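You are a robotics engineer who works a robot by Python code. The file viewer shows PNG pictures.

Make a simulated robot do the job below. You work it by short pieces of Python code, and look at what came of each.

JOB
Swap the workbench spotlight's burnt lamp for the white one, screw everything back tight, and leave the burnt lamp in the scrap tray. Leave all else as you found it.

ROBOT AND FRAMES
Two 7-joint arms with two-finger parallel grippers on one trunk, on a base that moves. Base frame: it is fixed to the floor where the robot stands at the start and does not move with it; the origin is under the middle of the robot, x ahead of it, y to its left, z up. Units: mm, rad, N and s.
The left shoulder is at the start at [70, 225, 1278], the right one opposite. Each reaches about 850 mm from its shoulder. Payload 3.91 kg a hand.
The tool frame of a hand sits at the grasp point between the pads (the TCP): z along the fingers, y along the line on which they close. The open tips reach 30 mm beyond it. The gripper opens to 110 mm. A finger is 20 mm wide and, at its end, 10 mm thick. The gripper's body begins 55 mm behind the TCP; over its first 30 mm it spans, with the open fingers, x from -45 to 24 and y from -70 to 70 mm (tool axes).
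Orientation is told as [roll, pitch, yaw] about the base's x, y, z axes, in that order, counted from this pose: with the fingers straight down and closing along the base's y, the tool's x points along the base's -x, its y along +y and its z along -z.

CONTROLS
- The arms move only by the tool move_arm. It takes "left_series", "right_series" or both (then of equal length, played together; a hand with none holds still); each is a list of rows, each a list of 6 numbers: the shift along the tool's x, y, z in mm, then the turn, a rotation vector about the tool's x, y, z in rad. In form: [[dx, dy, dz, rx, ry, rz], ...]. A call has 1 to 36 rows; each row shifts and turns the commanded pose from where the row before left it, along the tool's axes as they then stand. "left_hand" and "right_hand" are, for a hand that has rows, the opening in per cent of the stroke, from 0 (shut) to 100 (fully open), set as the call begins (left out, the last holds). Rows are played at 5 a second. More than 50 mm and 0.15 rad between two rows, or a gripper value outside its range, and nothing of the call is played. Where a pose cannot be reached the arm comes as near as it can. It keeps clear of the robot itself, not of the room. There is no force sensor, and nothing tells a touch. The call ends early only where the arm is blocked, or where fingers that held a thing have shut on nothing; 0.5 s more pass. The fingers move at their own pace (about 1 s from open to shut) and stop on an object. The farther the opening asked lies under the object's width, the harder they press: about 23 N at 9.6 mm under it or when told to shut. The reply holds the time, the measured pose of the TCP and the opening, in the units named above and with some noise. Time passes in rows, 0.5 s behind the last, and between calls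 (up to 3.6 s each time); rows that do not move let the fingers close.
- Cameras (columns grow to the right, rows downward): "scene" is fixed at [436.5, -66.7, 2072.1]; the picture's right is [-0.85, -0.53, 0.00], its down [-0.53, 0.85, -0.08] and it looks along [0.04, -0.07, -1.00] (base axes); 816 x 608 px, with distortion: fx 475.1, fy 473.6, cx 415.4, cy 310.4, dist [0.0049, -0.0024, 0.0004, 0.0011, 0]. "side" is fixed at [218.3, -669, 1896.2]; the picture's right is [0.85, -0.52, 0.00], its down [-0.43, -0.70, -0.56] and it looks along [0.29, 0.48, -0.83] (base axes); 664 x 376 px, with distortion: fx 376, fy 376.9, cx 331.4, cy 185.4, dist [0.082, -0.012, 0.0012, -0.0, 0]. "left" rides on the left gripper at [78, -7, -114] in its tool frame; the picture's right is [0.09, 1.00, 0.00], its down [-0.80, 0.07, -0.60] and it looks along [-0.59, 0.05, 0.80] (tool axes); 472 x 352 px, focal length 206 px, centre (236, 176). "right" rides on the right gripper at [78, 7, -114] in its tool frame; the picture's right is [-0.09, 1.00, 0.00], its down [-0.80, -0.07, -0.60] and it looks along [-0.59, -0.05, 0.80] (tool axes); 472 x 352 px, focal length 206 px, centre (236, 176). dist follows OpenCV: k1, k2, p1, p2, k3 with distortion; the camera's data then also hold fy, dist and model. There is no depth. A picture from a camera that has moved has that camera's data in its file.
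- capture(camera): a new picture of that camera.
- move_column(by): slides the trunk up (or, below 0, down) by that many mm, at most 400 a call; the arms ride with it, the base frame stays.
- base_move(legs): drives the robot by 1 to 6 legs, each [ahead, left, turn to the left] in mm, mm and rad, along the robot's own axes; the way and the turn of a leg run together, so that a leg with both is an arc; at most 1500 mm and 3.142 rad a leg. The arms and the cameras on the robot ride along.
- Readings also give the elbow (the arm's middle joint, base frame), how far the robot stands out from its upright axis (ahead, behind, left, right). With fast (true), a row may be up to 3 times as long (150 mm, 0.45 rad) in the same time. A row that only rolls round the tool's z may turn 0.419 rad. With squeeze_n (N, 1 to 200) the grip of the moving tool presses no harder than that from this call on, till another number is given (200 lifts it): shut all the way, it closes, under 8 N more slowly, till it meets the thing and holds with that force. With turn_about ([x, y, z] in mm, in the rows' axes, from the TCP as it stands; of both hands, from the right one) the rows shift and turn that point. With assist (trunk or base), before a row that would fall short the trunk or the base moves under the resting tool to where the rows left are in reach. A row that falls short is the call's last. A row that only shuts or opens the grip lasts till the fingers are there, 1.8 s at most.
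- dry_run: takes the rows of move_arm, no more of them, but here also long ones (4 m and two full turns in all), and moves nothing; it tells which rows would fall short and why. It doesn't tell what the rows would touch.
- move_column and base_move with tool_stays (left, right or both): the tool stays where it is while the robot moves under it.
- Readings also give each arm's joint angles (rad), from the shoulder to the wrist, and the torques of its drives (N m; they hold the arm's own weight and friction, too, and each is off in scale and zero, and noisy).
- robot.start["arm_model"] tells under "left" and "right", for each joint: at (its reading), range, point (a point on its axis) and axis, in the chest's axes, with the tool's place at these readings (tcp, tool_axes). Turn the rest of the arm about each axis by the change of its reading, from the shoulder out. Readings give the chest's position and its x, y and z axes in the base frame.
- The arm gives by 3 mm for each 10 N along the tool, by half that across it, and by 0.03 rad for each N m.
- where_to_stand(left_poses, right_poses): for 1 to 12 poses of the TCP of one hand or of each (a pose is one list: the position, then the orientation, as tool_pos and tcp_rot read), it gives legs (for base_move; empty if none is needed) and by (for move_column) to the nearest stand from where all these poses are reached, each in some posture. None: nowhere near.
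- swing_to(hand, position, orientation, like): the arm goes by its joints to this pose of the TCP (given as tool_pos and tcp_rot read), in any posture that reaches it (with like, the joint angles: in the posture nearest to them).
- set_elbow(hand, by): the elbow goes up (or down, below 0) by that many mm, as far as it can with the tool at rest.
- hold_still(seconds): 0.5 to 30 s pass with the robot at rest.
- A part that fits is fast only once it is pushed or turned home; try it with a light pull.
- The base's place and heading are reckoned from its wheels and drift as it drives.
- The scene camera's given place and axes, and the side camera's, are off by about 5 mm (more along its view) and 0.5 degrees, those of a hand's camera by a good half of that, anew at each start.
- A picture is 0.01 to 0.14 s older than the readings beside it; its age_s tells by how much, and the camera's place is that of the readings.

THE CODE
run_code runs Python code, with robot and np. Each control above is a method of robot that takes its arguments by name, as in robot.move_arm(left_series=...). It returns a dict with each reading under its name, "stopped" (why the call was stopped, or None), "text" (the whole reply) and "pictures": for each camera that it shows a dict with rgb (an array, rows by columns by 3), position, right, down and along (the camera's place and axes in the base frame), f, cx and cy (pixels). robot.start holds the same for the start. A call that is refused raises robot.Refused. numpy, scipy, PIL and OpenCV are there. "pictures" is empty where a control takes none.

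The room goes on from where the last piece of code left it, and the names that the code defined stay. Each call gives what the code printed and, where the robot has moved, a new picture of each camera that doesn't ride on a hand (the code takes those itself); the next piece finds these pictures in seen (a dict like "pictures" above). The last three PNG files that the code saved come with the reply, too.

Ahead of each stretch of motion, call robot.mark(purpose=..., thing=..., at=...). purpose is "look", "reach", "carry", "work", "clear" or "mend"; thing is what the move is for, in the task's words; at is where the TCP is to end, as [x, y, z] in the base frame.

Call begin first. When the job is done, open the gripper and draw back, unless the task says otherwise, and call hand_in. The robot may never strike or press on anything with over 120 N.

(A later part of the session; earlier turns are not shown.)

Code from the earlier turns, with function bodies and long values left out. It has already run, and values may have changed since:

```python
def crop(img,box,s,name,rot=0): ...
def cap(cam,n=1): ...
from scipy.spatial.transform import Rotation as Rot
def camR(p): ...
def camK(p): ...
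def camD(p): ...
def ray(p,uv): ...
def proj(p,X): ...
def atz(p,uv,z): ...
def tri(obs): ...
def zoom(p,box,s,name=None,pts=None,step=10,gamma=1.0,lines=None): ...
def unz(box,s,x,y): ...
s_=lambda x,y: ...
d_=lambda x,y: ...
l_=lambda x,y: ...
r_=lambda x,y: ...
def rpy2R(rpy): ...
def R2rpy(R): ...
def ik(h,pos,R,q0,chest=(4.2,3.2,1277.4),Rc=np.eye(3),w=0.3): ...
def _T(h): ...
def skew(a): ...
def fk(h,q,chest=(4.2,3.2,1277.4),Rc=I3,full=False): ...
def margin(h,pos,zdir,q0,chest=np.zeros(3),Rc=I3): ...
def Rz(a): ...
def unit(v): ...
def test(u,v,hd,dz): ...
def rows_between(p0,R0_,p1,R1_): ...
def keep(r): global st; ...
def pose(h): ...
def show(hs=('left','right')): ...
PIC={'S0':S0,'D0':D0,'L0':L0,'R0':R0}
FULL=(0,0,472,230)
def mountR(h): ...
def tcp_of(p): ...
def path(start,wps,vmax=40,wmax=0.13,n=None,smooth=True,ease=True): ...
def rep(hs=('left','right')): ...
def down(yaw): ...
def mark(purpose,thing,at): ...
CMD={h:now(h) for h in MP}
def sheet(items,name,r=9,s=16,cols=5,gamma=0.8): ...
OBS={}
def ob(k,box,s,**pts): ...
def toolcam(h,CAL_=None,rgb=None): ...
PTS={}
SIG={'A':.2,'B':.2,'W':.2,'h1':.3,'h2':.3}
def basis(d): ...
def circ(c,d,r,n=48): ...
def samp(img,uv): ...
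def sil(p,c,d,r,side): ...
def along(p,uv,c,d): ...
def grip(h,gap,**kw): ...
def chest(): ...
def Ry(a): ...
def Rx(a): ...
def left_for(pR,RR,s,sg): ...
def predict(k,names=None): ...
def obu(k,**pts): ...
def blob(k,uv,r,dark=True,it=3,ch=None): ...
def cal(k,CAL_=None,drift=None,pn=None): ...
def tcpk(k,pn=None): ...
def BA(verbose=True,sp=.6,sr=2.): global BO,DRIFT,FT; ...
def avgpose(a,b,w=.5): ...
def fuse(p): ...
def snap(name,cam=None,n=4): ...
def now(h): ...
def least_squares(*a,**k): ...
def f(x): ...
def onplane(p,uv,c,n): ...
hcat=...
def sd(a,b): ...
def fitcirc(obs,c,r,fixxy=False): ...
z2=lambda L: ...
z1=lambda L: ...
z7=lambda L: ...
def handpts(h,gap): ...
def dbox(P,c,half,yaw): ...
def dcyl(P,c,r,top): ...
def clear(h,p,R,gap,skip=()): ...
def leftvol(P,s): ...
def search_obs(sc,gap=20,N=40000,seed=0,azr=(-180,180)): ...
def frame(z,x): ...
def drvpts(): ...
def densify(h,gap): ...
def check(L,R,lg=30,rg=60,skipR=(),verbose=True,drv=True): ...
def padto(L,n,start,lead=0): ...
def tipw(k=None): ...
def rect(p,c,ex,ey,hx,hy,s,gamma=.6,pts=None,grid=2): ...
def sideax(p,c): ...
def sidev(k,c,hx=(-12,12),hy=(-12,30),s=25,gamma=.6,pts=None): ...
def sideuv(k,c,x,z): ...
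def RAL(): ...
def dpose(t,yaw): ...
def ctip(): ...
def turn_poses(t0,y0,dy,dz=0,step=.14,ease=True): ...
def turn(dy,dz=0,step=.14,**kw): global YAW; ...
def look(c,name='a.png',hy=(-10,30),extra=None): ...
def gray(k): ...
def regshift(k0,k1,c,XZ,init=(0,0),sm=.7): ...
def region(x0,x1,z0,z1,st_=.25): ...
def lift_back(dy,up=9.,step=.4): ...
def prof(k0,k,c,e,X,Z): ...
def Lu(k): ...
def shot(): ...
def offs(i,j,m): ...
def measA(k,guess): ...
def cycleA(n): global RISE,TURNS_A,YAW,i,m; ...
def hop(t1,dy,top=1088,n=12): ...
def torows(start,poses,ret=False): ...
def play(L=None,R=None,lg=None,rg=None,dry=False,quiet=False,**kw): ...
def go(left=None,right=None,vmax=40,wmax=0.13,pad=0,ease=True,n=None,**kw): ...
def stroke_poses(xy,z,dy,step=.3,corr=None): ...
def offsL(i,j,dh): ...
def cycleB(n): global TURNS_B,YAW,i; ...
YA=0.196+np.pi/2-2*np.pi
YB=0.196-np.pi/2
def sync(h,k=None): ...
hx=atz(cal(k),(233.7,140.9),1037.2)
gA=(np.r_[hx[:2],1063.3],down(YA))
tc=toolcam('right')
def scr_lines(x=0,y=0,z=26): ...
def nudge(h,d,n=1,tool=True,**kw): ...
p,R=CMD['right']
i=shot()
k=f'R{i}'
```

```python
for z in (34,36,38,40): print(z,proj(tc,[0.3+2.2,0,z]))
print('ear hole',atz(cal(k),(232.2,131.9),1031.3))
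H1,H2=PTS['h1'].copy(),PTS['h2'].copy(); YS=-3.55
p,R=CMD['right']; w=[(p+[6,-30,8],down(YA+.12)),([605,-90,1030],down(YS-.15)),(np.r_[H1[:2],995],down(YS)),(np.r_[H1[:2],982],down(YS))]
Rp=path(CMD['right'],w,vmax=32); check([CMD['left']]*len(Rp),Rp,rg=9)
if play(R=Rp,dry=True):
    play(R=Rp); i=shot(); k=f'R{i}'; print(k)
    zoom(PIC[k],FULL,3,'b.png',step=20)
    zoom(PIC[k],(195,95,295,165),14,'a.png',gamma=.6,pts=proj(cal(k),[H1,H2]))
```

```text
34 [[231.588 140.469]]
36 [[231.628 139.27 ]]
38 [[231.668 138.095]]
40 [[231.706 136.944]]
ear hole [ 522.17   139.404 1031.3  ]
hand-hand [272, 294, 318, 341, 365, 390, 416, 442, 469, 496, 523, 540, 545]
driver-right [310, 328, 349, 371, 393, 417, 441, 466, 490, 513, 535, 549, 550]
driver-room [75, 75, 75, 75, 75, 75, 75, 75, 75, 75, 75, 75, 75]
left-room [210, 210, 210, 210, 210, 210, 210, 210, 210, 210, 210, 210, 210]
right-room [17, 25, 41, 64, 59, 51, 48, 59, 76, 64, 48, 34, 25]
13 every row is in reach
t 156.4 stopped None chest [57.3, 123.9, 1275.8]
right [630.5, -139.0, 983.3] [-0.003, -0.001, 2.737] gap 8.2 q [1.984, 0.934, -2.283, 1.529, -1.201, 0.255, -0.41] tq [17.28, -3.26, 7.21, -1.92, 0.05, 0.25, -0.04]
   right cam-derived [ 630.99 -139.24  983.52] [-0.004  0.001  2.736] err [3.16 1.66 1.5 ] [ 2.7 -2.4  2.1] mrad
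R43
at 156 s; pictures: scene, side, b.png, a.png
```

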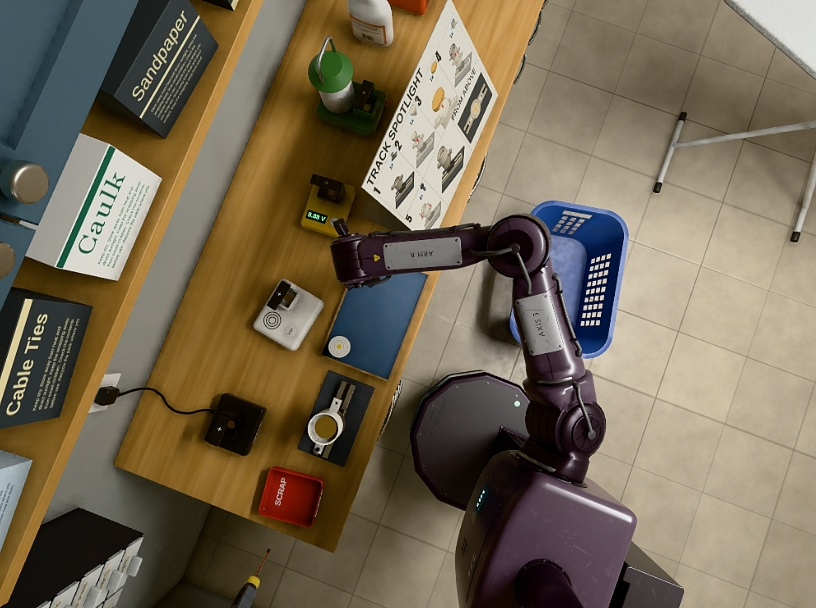

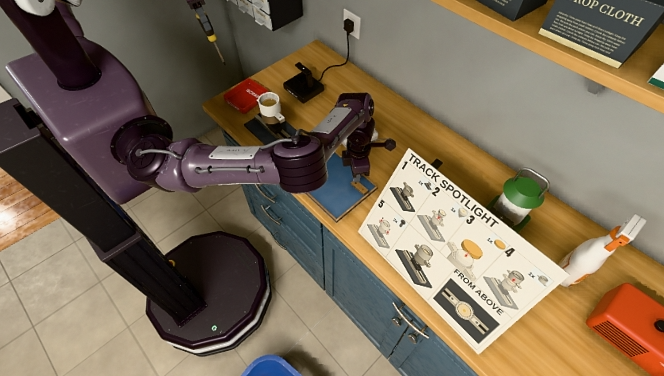

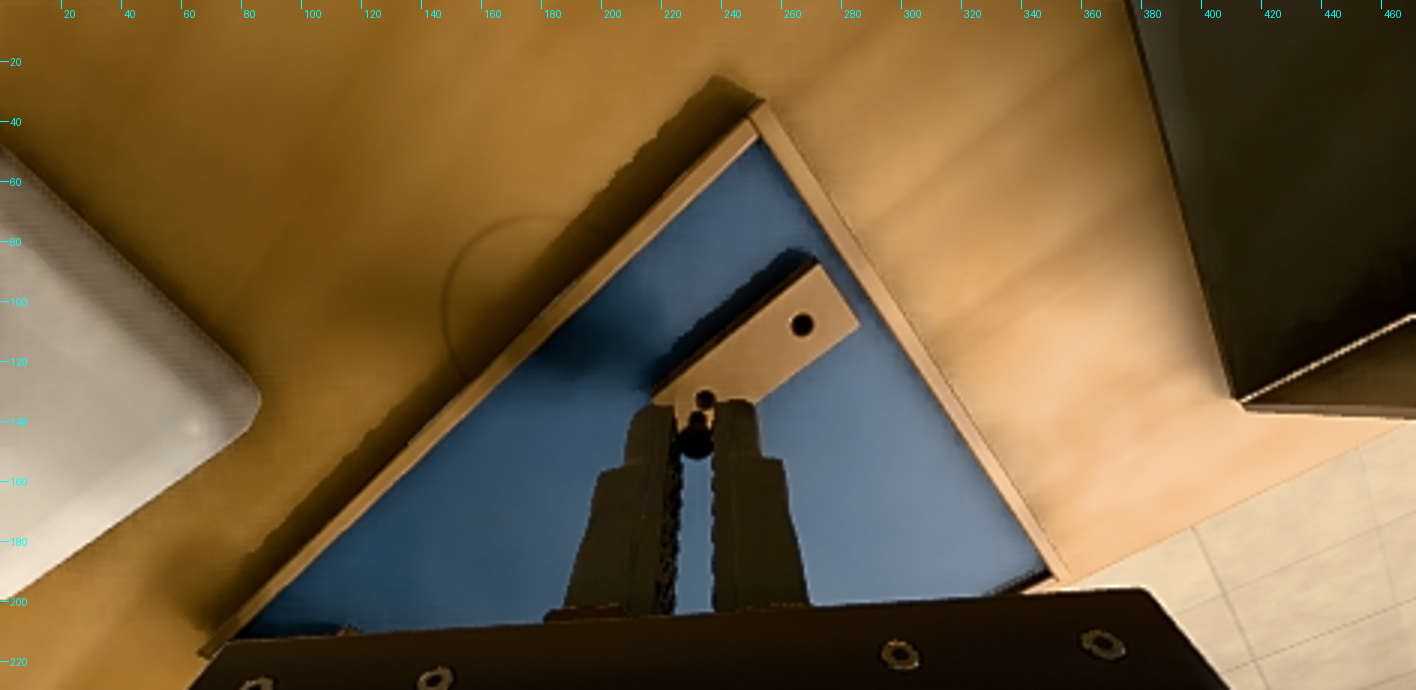

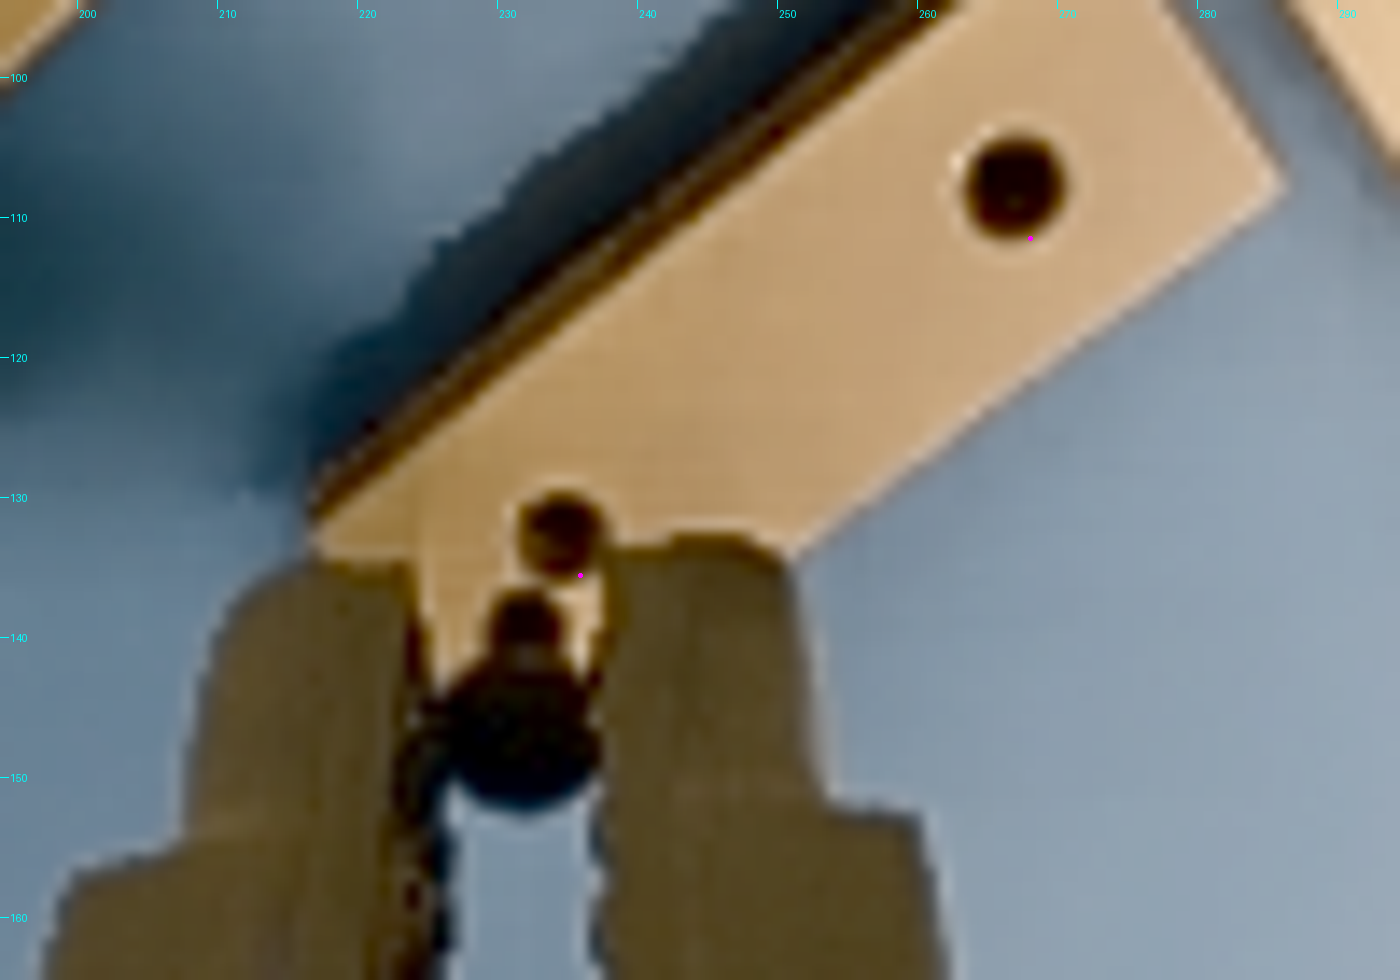

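```python
obu('R43',h1=(234.6,132.6),h2=blob('R43',(267,107.8),6))
print(OBS['h2','R43'])
yel=lambda im:im[...,2]-im[...,0]
obu('R11',W=blob('R11',(440.5,74.8),26,ch=yel)); print(OBS['W','R11'])
ob('R11',(0,0),3,p1=(765,446),r1=(774,321),r4=(840,189))
obu('L8',A=blob('L8',(114.3,17.2),9),W=blob('L8',(207.3,26.2),7,ch=yel),h1=blob('L8',(264.5,76.2),2.5),h2=blob('L8',(272.6,82.4),2.3))
for kk in ('e1','e4'):
    for k_ in ('L7','R1','R2'): OBS.pop((kk,k_),None)
ob('R11',(20,10),10,e1=(1120,740),e4=(1145,341))
SIG['e1']=SIG['e4']=.7
BA(sp=.5,sr=1.3)
```

```text
[267.    107.927]
[440.446  74.926]
cost 52.47789414218512 185
scene [-0.8  4.   8.3  3.3 12.3  9.9] +- [4.1 4.  2.1 3.5 3.7 2. ]
side [ 0.9  1.6 -3.9 -0.8  2.1 -1. ] +- [4.7 4.9 3.7 4.1 3.9 2.5]
left [-0.5  0.2 -3.5 -1.  -8.3  0.8] +- [0.1 0.3 0.5 1.4 1.1 1. ]
right [ 2.4 -0.5  7.   3.8 -3.4  4.4] +- [0.1 0.4 0.5 1.6 1.2 1.1]
drift [ 1.162 -0.027  2.071] ft [-0.136  0.143 -1.467] bolts [ 23.454  25.016  45.543 -64.019]
A [ 522.4  138.9 1033.6] [0.3 0.3 0.5]
B [ 502.2  240.3 1033.7] [0.4 0.3 0.5]
W [591.6  39.3 975.3] [0.4 0.3 0.7]
e1 [ 515.8  126.7 1032.1] [0.6 0.7 0.9]
e3 [ 509.2  251.  1032.1] [0.7 0.7 0.9]
e4 [ 532.8  130.1 1032.2] [0.5 0.7 0.9]
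h1 [ 629.5 -141.2  931. ] [0.5 0.5 0.7]
h2 [ 636.  -173.3  931. ] [0.5 0.5 0.7]
m1 [458.   45.8 926.3] [0.7 0.8 1.1]
m2 [ 512.1 -215.7  926.3] [0.9 1.1 1.1]
m3 [ 678.6 -180.4  926.4] [0.9 1.  1.1]
p1 [474.   81.1 923.6] [0.4 0.4 0.7]
p2 [435.2 275.5 923.5] [0.5 0.5 0.7]
p3 [551.1 298.3 923.6] [0.8 0.6 0.7]
p4 [589.6 104.6 923.7] [0.6 0.6 0.8]
r1 [513.3  98.7 942.8] [0.4 0.4 0.8]
r2 [478.  274.4 942.8] [0.8 0.8 0.8]
r4 [546.2 105.6 942.8] [0.4 0.4 0.8]
D1 {'m1': (-0.2, -0.6)} 
L0 {'p1': (-0.7, -0.5)} [-0.   0.   0.1  0.5  0.2 -0. ]
L1 {} [-0.  -0.1  0.  -0.3  0.1 -0.1]
L6 {} [ 0.4  0.1  0.1 -0.1 -1.   0.8]
L7 {} [ 0.3 -0.3 -0.2  0.8 -0.1  0.7]
L8 {} [ 0.2  0.2 -0.1  0.5 -0.1  0. ]
R0 {'p2': (0.1, -0.6), 'p4': (0.6, -0.3)} [ 0.  -0.  -0.1  0.   0.3  0.1]
R1 {'p1': (-0.3, -0.6), 'p3': (-0.6, -0.1)} [ 0.1  0.3  0.1 -0.5 -0.1  0.3]
R11 {'e1': (0.1, 0.6)} [-0.4 -0.2 -0.5  0.1  0.   0.1]
R2 {} [-0.2  0.9  0.4  0.6 -0.3  2.8]
R43 {} [-0.4 -0.2  0.1 -0.2  0.5  0.1]
R6 {'e1': (0.7, -0.2), 'p4': (-0.2, 0.8)} [ 0.3 -0.2  0.1 -0.6 -0.3 -0.5]
R7 {'e1': (0.9, -0.2), 'p4': (0.1, 0.7)} [-0.2 -0.3 -0.  -0.8 -0.4 -0.5]
S0 {} 
('bolt', 'right') [-0.2 -0.1  0.3 -0.2  0.2  0.1 -0.2  0.2] 
('bolt', 'left') [-0.  -0.  -0.1 -0.2 -0.1  0.2  0.1 -0. ] 
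bolt7 [-0.2 -0.3 -0.1 -0.1  0.2 -0.1  0.2  0.1]
at 156 s; pictures: none, as the robot has not moved
```

```python
tc=toolcam('right'); H1,H2=PTS['h1'].copy(),PTS['h2'].copy()
print([atz(tc,(232.0,139.3),z) for z in (38,39,40)],atz(tc,(231.7,146.9),27))
ST=np.array([0.5,0.2,39.])
def rel_move(k,target,pt,h='right'):
    """world shift that brings tool point pt to target, by picture k"""
    p,R=tcpk(k); return np.array(target)-(p+R@pt)
h1=atz(cal(k),OBS['h1',k],931.0); h2=atz(cal(k),OBS['h2',k],931.0); D12=h1-h2
d=rel_move(k,h1+[0,0,2.5],ST); print(d)
p,R=CMD['right']; play(R=[(p+d*[a,a,b],R) for a,b in ((.7,.3),(1,.7),(1,1))])
i=shot(); k=f'R{i}'
u2=blob(k,proj(cal(k),H2)[0],6); h1=atz(cal(k),u2,931.0)+D12; d=rel_move(k,h1,ST); print(k,u2,d)
zoom(PIC[k],(195,95,295,165),14,'a.png',gamma=.6,lines=[proj(cal(k),circ(h1,[0,0,1],2.9))])
```

```text
[array([ 1.1  ,  0.205, 38.   ]), array([ 0.599,  0.146, 39.   ]), array([ 0.097,  0.086, 40.   ])] [ 0.451  0.071 27.   ]
[ -1.391  -1.401 -11.158]
t 157.3 stopped None chest [57.2, 121.6, 1276.4]
right [628.7, -140.7, 971.9] [-0.003, -0.001, 2.737] gap 8.2 q [1.92, 0.953, -2.222, 1.518, -1.211, 0.216, -0.428] tq [17.53, -2.11, 7.99, -1.47, -0.08, 0.01, -0.12]
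   right cam-derived [ 628.79 -141.25  971.17] [-0.003 -0.     2.736] err [2.32 1.03 0.36] [ 1.9 -1.2  2.4] mrad
R44 [267.453 111.288] [ 0.768 -1.052 -1.174]
at 157 s; pictures: scene, side, a.png
```

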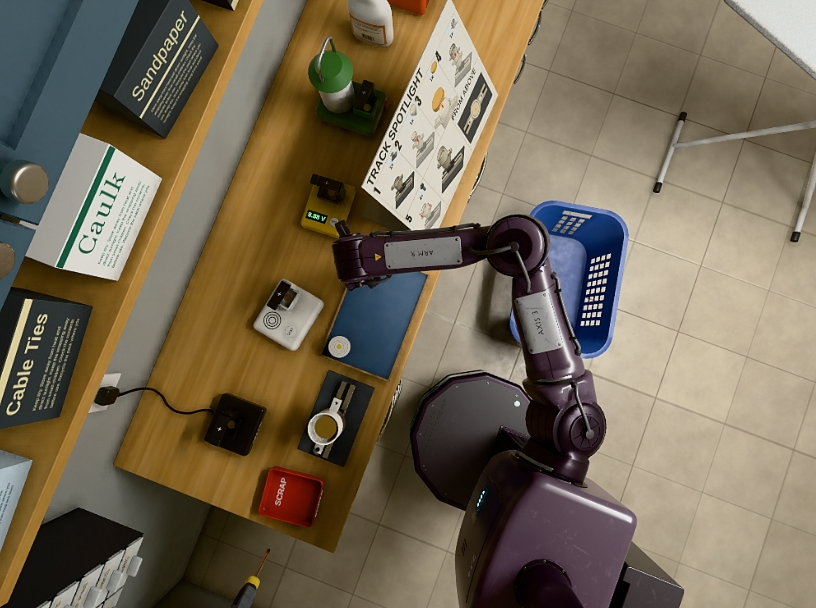

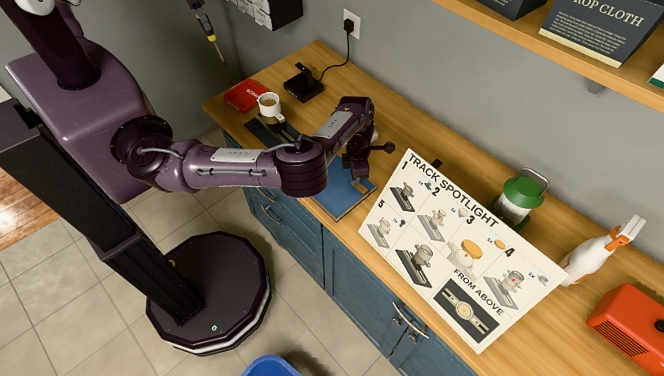

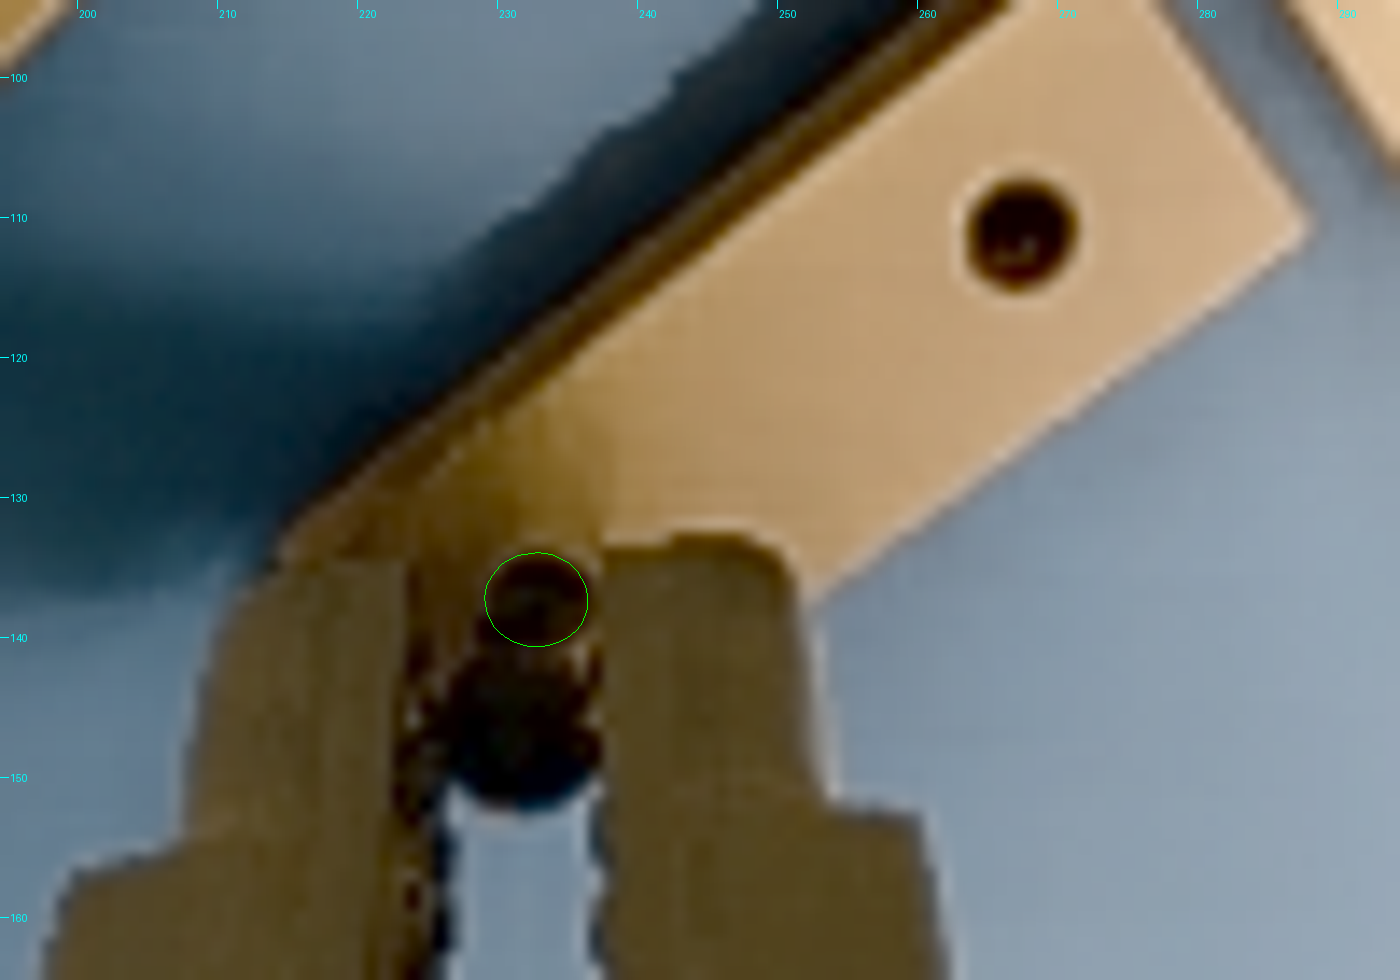

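```python
nudge('right',[.65,-.95,-.4],tool=False)
def chk1():
    global i,k,d
    i=shot(); k=f'R{i}'
    u2=blob(k,proj(cal(k),H2)[0],6); h1=atz(cal(k),u2,931.0)+D12; d=rel_move(k,h1,ST); print(k,u2,d)
    hcat([zoom(PIC[k],(212,100,277,160),14,gamma=.6,lines=[proj(cal(k),circ(h1,[0,0,1],2.9))]),zoom(PIC[k],(217,127,247,157),28,gamma=.4)],'a.png')
chk1()
```

```text
t 157.7 stopped None chest [57.0, 121.8, 1276.4]
right [630.5, -141.1, 970.5] [-0.003, -0.001, 2.735] gap 8.2 q [1.918, 0.953, -2.224, 1.515, -1.208, 0.216, -0.429] tq [16.93, -2.81, 7.65, -1.82, 0.2, 0.24, -0.02]
   right cam-derived [ 629.88 -141.66  970.21] [-0.003  0.     2.735] err [ 2.73  1.56 -0.2 ] [ 2.2 -1.5  1.3] mrad
R45 [266.897 112.52 ] [ 0.452 -0.382 -0.211]
at 158 s; pictures: scene, side, a.png
```

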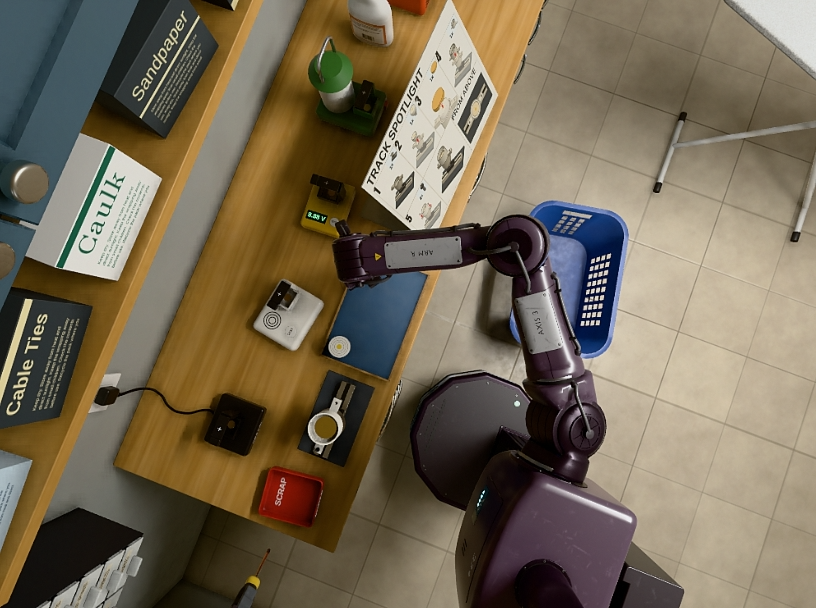

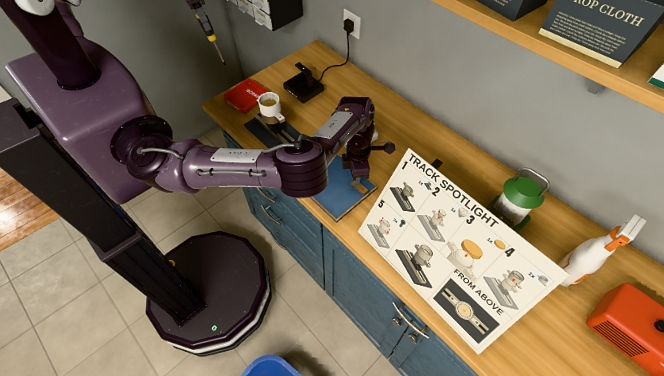

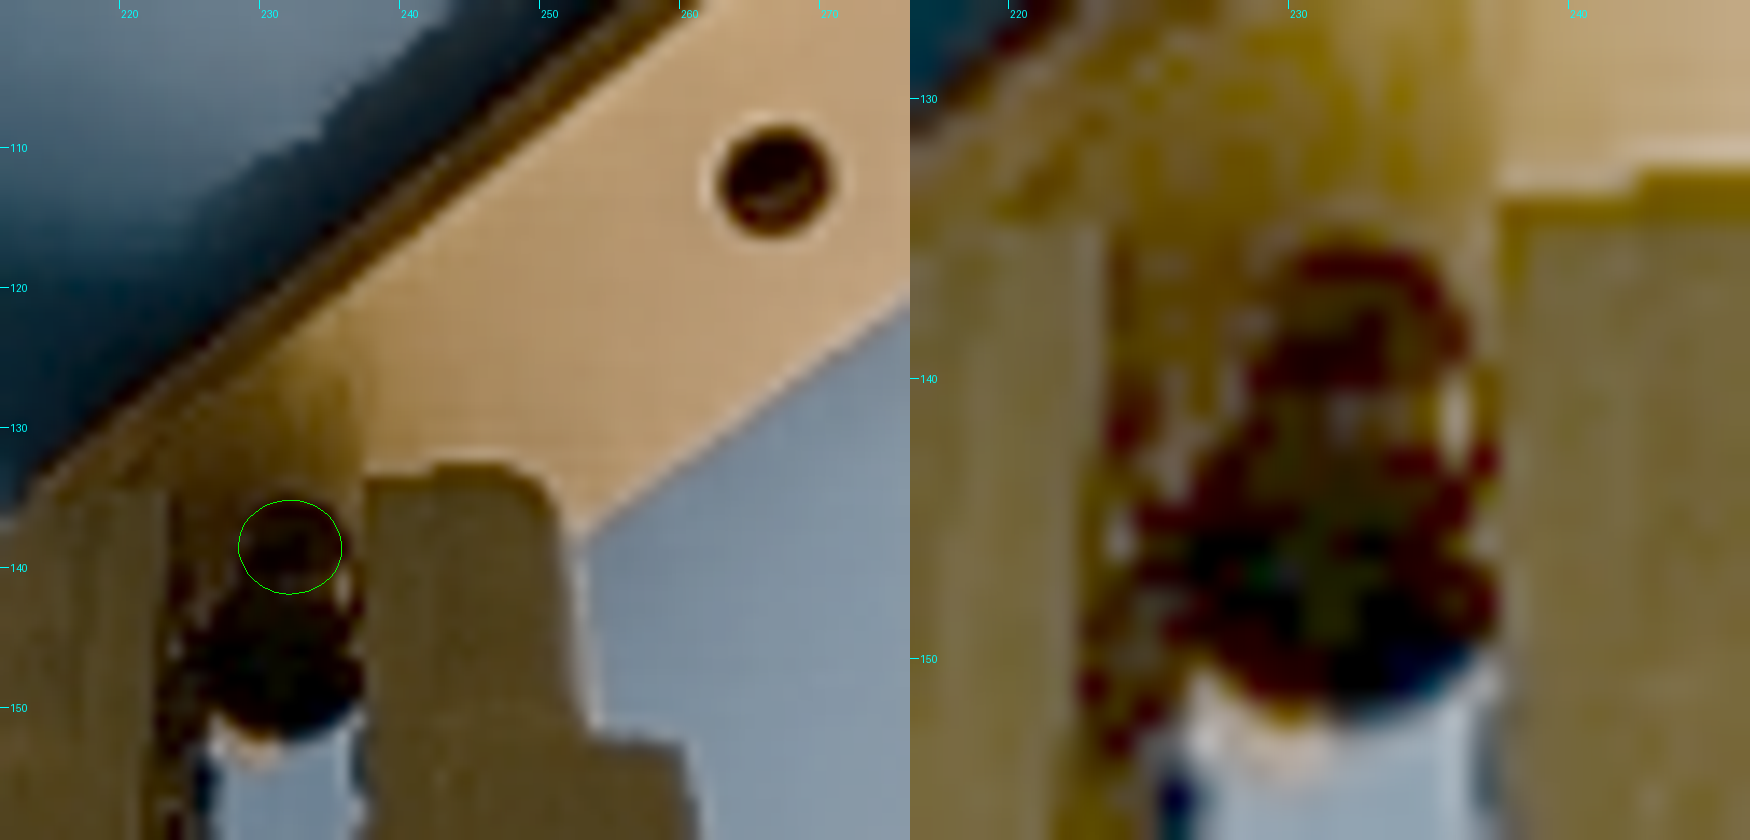

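```python
p,R=CMD['right']; play(R=[(p+[.2,-.2,-z],R) for z in (.8,2.5,4.5)]); chk1()
```

```text
t 158.7 stopped None chest [57.1, 121.7, 1276.4]
right [628.8, -142.0, 966.7] [-0.002, 0.0, 2.737] gap 8.2 q [1.906, 0.949, -2.224, 1.511, -1.199, 0.215, -0.429] tq [16.66, -2.63, 7.54, -1.18, 0.11, 0.1, 0.0]
   right cam-derived [ 629.74 -141.31  966.29] [-0.003  0.002  2.736] err [2.36 2.12 0.38] [ 1.6 -2.8  2.4] mrad
R46 [267.463 115.418] [-0.136 -0.046  3.706]
at 159 s; pictures: scene, side, a.png
```

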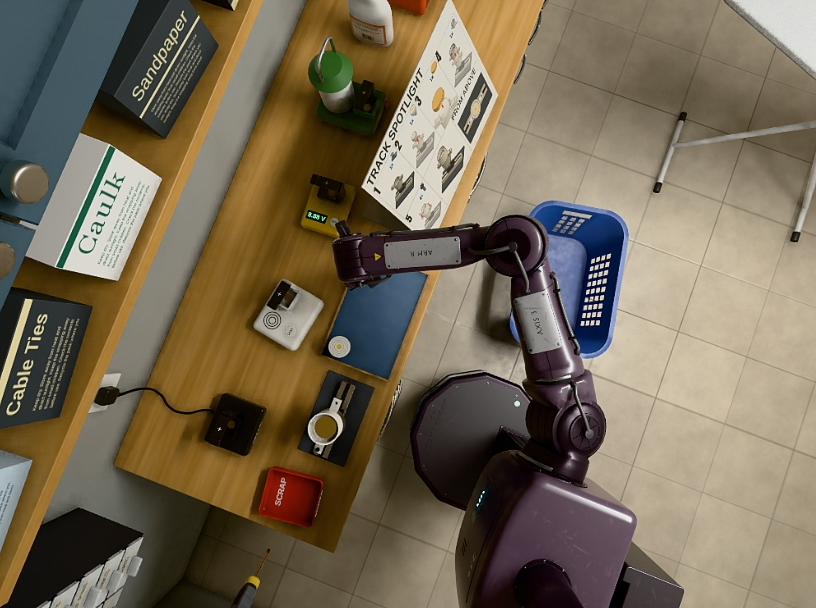

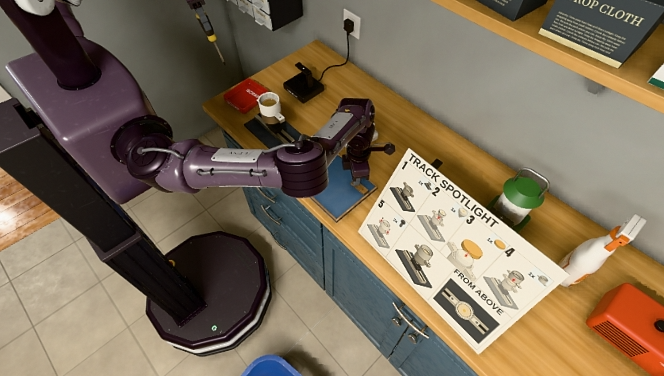

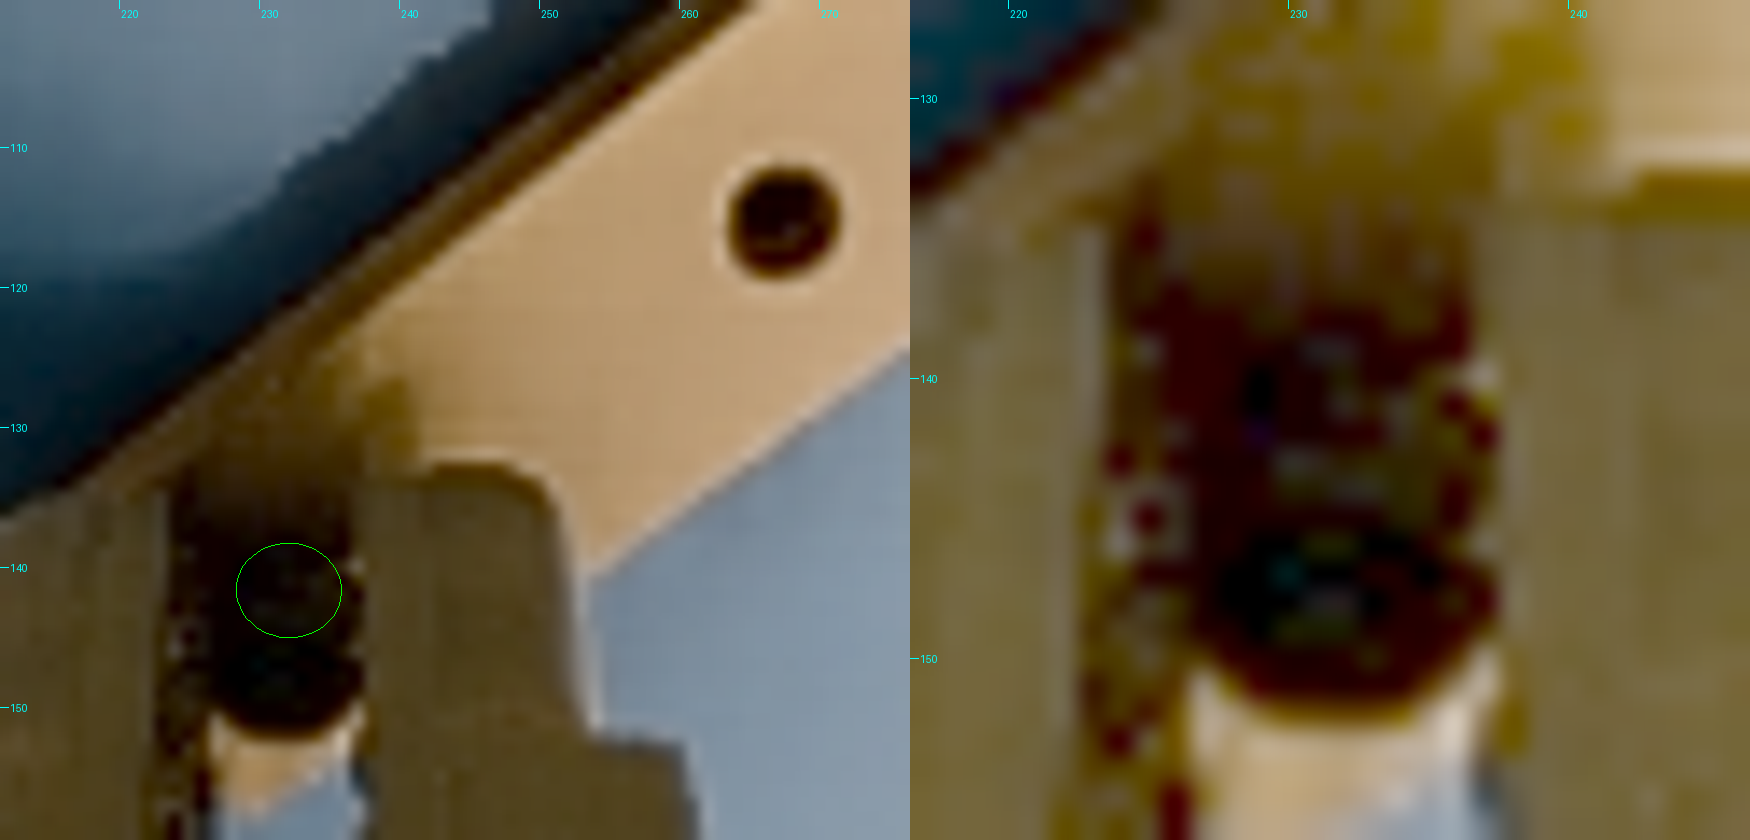

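```python
p,R=CMD['right']; play(R=[(p+[0,0,-z],R) for z in (1.3,2.6)]); chk1()
```

```text
t 159.2 stopped None chest [56.8, 122.0, 1276.5]
right [629.7, -141.0, 965.3] [-0.004, 0.002, 2.737] gap 8.2 q [1.902, 0.951, -2.224, 1.513, -1.196, 0.211, -0.429] tq [15.52, -1.93, 6.69, -1.01, -0.03, 0.27, -0.07]
   right cam-derived [ 629.61 -140.82  965.09] [-0.005  0.002  2.736] err [2.23 2.6  1.78] [ 3.2 -4.   2.9] mrad
R47 [268.022 115.765] [-0.042 -0.348  4.91 ]
at 159 s; pictures: scene, side, a.png
```

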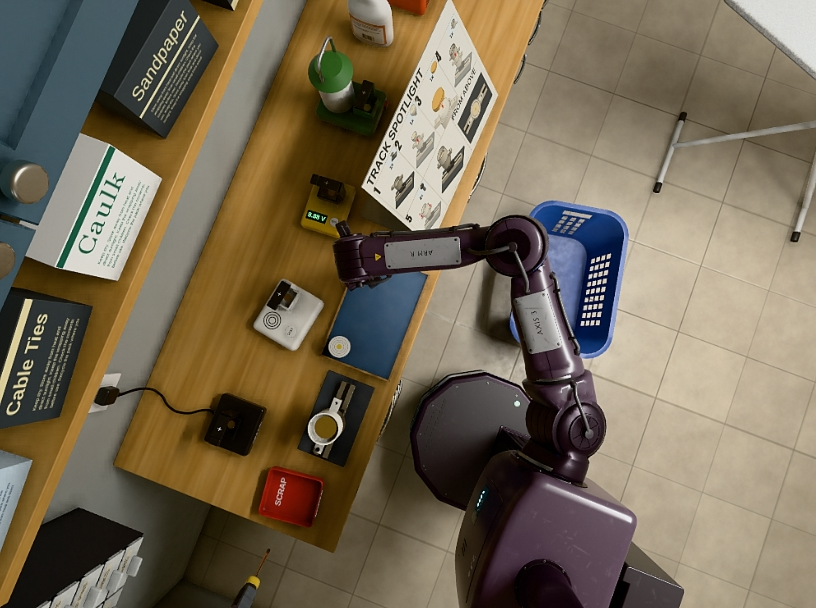

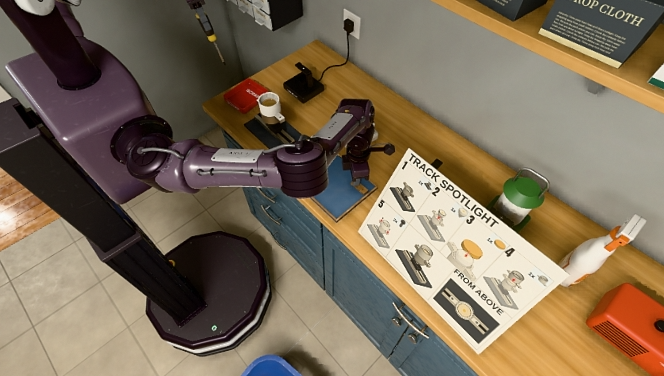

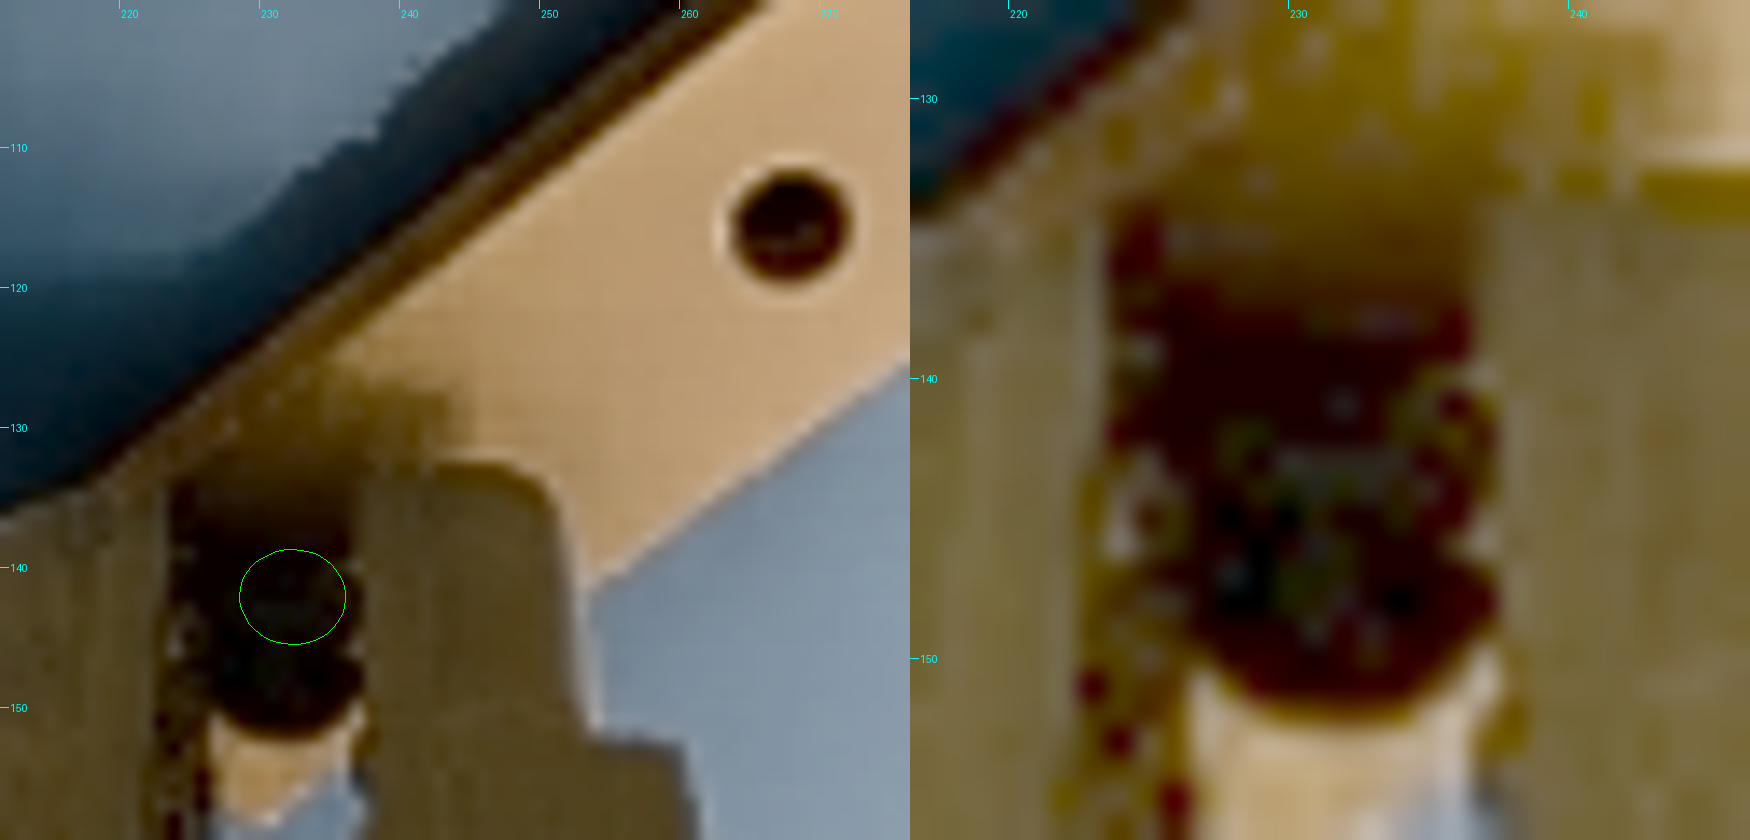

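```python
PUT_A=k; mark('clear','screw',CMD['right'][0]); grip('right',20); i=shot(); k=f'R{i}'; REL_A=k
zoom(PIC[k],(205,100,280,165),14,'a.png',gamma=.5,lines=scr_lines(.5,.1,27))
```

```text
t 160.2 stopped None chest [57.0, 121.7, 1276.4]
right [628.7, -141.2, 963.9] [-0.002, 0.002, 2.737] gap 20.0 q [1.901, 0.951, -2.224, 1.513, -1.194, 0.209, -0.428] tq [17.23, -1.97, 7.51, -0.95, 0.04, 0.19, -0.06]
   right cam-derived [ 629.31 -141.94  963.62] [-0.003  0.002  2.736] err [1.92 1.48 0.3 ] [ 1.7 -3.7  3.1] mrad
at 160 s; pictures: scene, side, a.png
```

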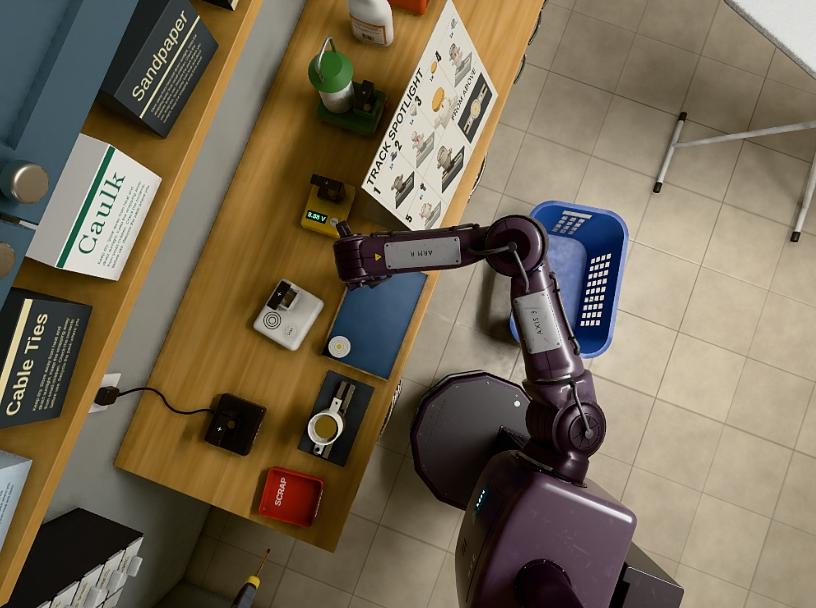

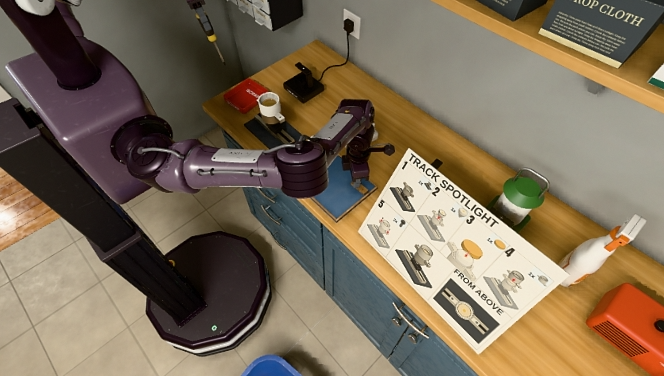

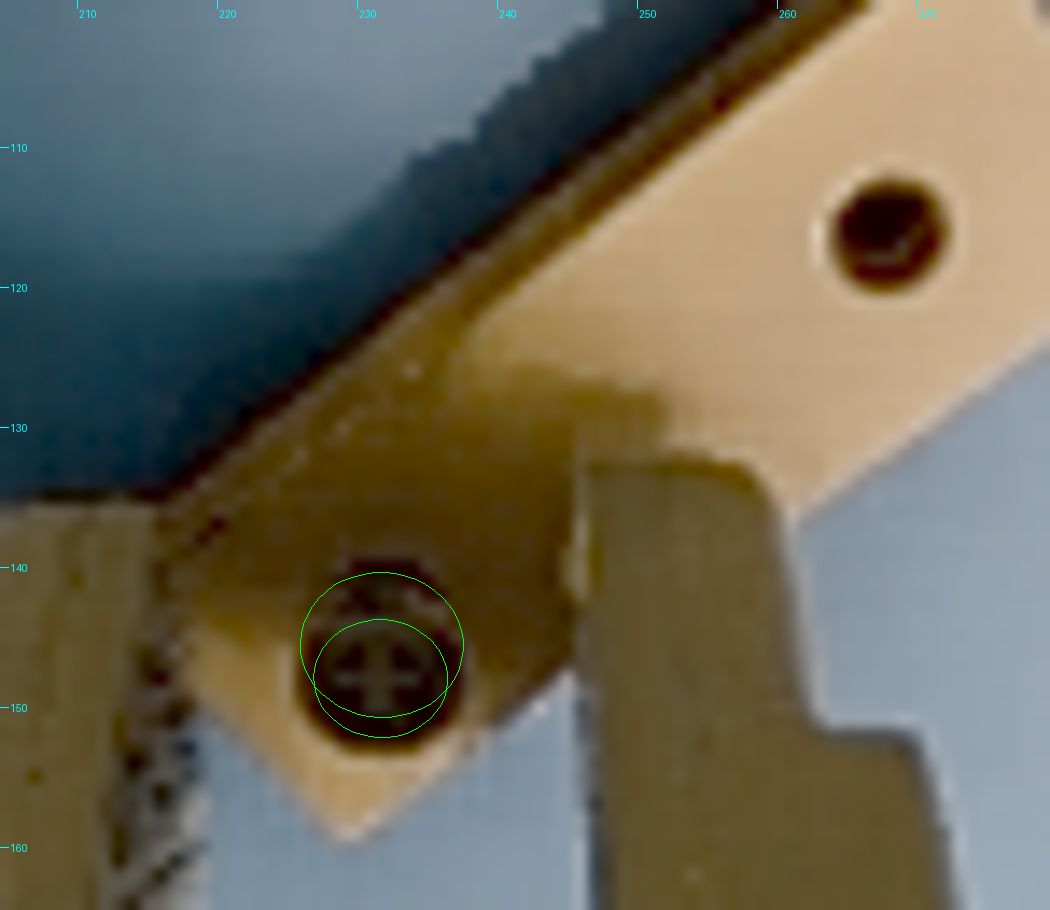

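```python
CMD['right']=(CMD['right'][0]+[1.6,1.3,.6],Rot.from_rotvec([.002,-.0005,.003]).as_matrix()@CMD['right'][1]); PUT_A_CMD=CMD['right']
Bxy=np.array([502.0,240.4]); p,R=CMD['right']
Rp=[(p+[0,0,z],R) for z in (5,16)]
Rp+=path(Rp[-1],[([622,-110,1025],down(YS+.25)),([565,120,1122],down(YB-.6)),([508,236,1122],down(YB-.05)),(np.r_[Bxy,1102],down(YB)),(np.r_[Bxy,1079],down(YB))],vmax=30)
check([CMD['left']]*len(Rp),Rp,rg=20)
if play(R=Rp,dry=True):
    mark('reach','screw',np.r_[Bxy,1064]); play(R=Rp); i=shot(); k=f'R{i}'; print(k)
    zoom(PIC[k],(195,110,270,180),14,'a.png',gamma=.6,lines=[proj(cal(k),circ(np.r_[Bxy,z],[0,0,1],r_)) for z,r_ in ((1039.3,3.5),(1035.8,4.35))])
    zoom(PIC[f'L{i}'],(0,60,160,200),8,'b.png',gamma=.8)
```

```text
hand-hand [550, 547, 538, 521, 500, 479, 459, 438, 411, 385, 361, 338, 315, 281, 248, 212, 176, 144, 117, 97, 92, 94]
driver-right [551, 552, 546, 534, 519, 501, 483, 464, 439, 415, 392, 371, 352, 333, 302, 268, 232, 199, 170, 151, 144, 142]
driver-room [75, 75, 75, 75, 75, 75, 75, 75, 75, 75, 75, 75, 75, 75, 75, 75, 75, 75, 75, 75, 75, 75]
left-room [210, 210, 210, 210, 210, 210, 210, 210, 210, 210, 210, 210, 210, 210, 210, 210, 210, 210, 210, 210, 210, 210]
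right-room [12, 23, 31, 49, 68, 79, 68, 58, 58, 66, 76, 78, 63, 56, 39, 23, 21, 21, 21, 10, 9, 9]
22 every row is in reach
t 165.6 stopped None chest [57.6, 125.0, 1278.3]
right [504.4, 238.7, 1076.8] [-0.001, -0.004, -1.379] gap 20.0 q [2.117, 0.07, -2.025, 1.597, -1.147, 0.529, -1.621] tq [17.63, 3.79, 6.06, -4.09, 0.1, 0.26, -0.03]
   right cam-derived [ 504.47  238.67 1077.49] [-0.001 -0.004 -1.378] err [ 2.44 -1.76 -1.48] [-4.2  0.8 -3.4] mrad
R49
at 166 s; pictures: scene, side, a.png, b.png
```

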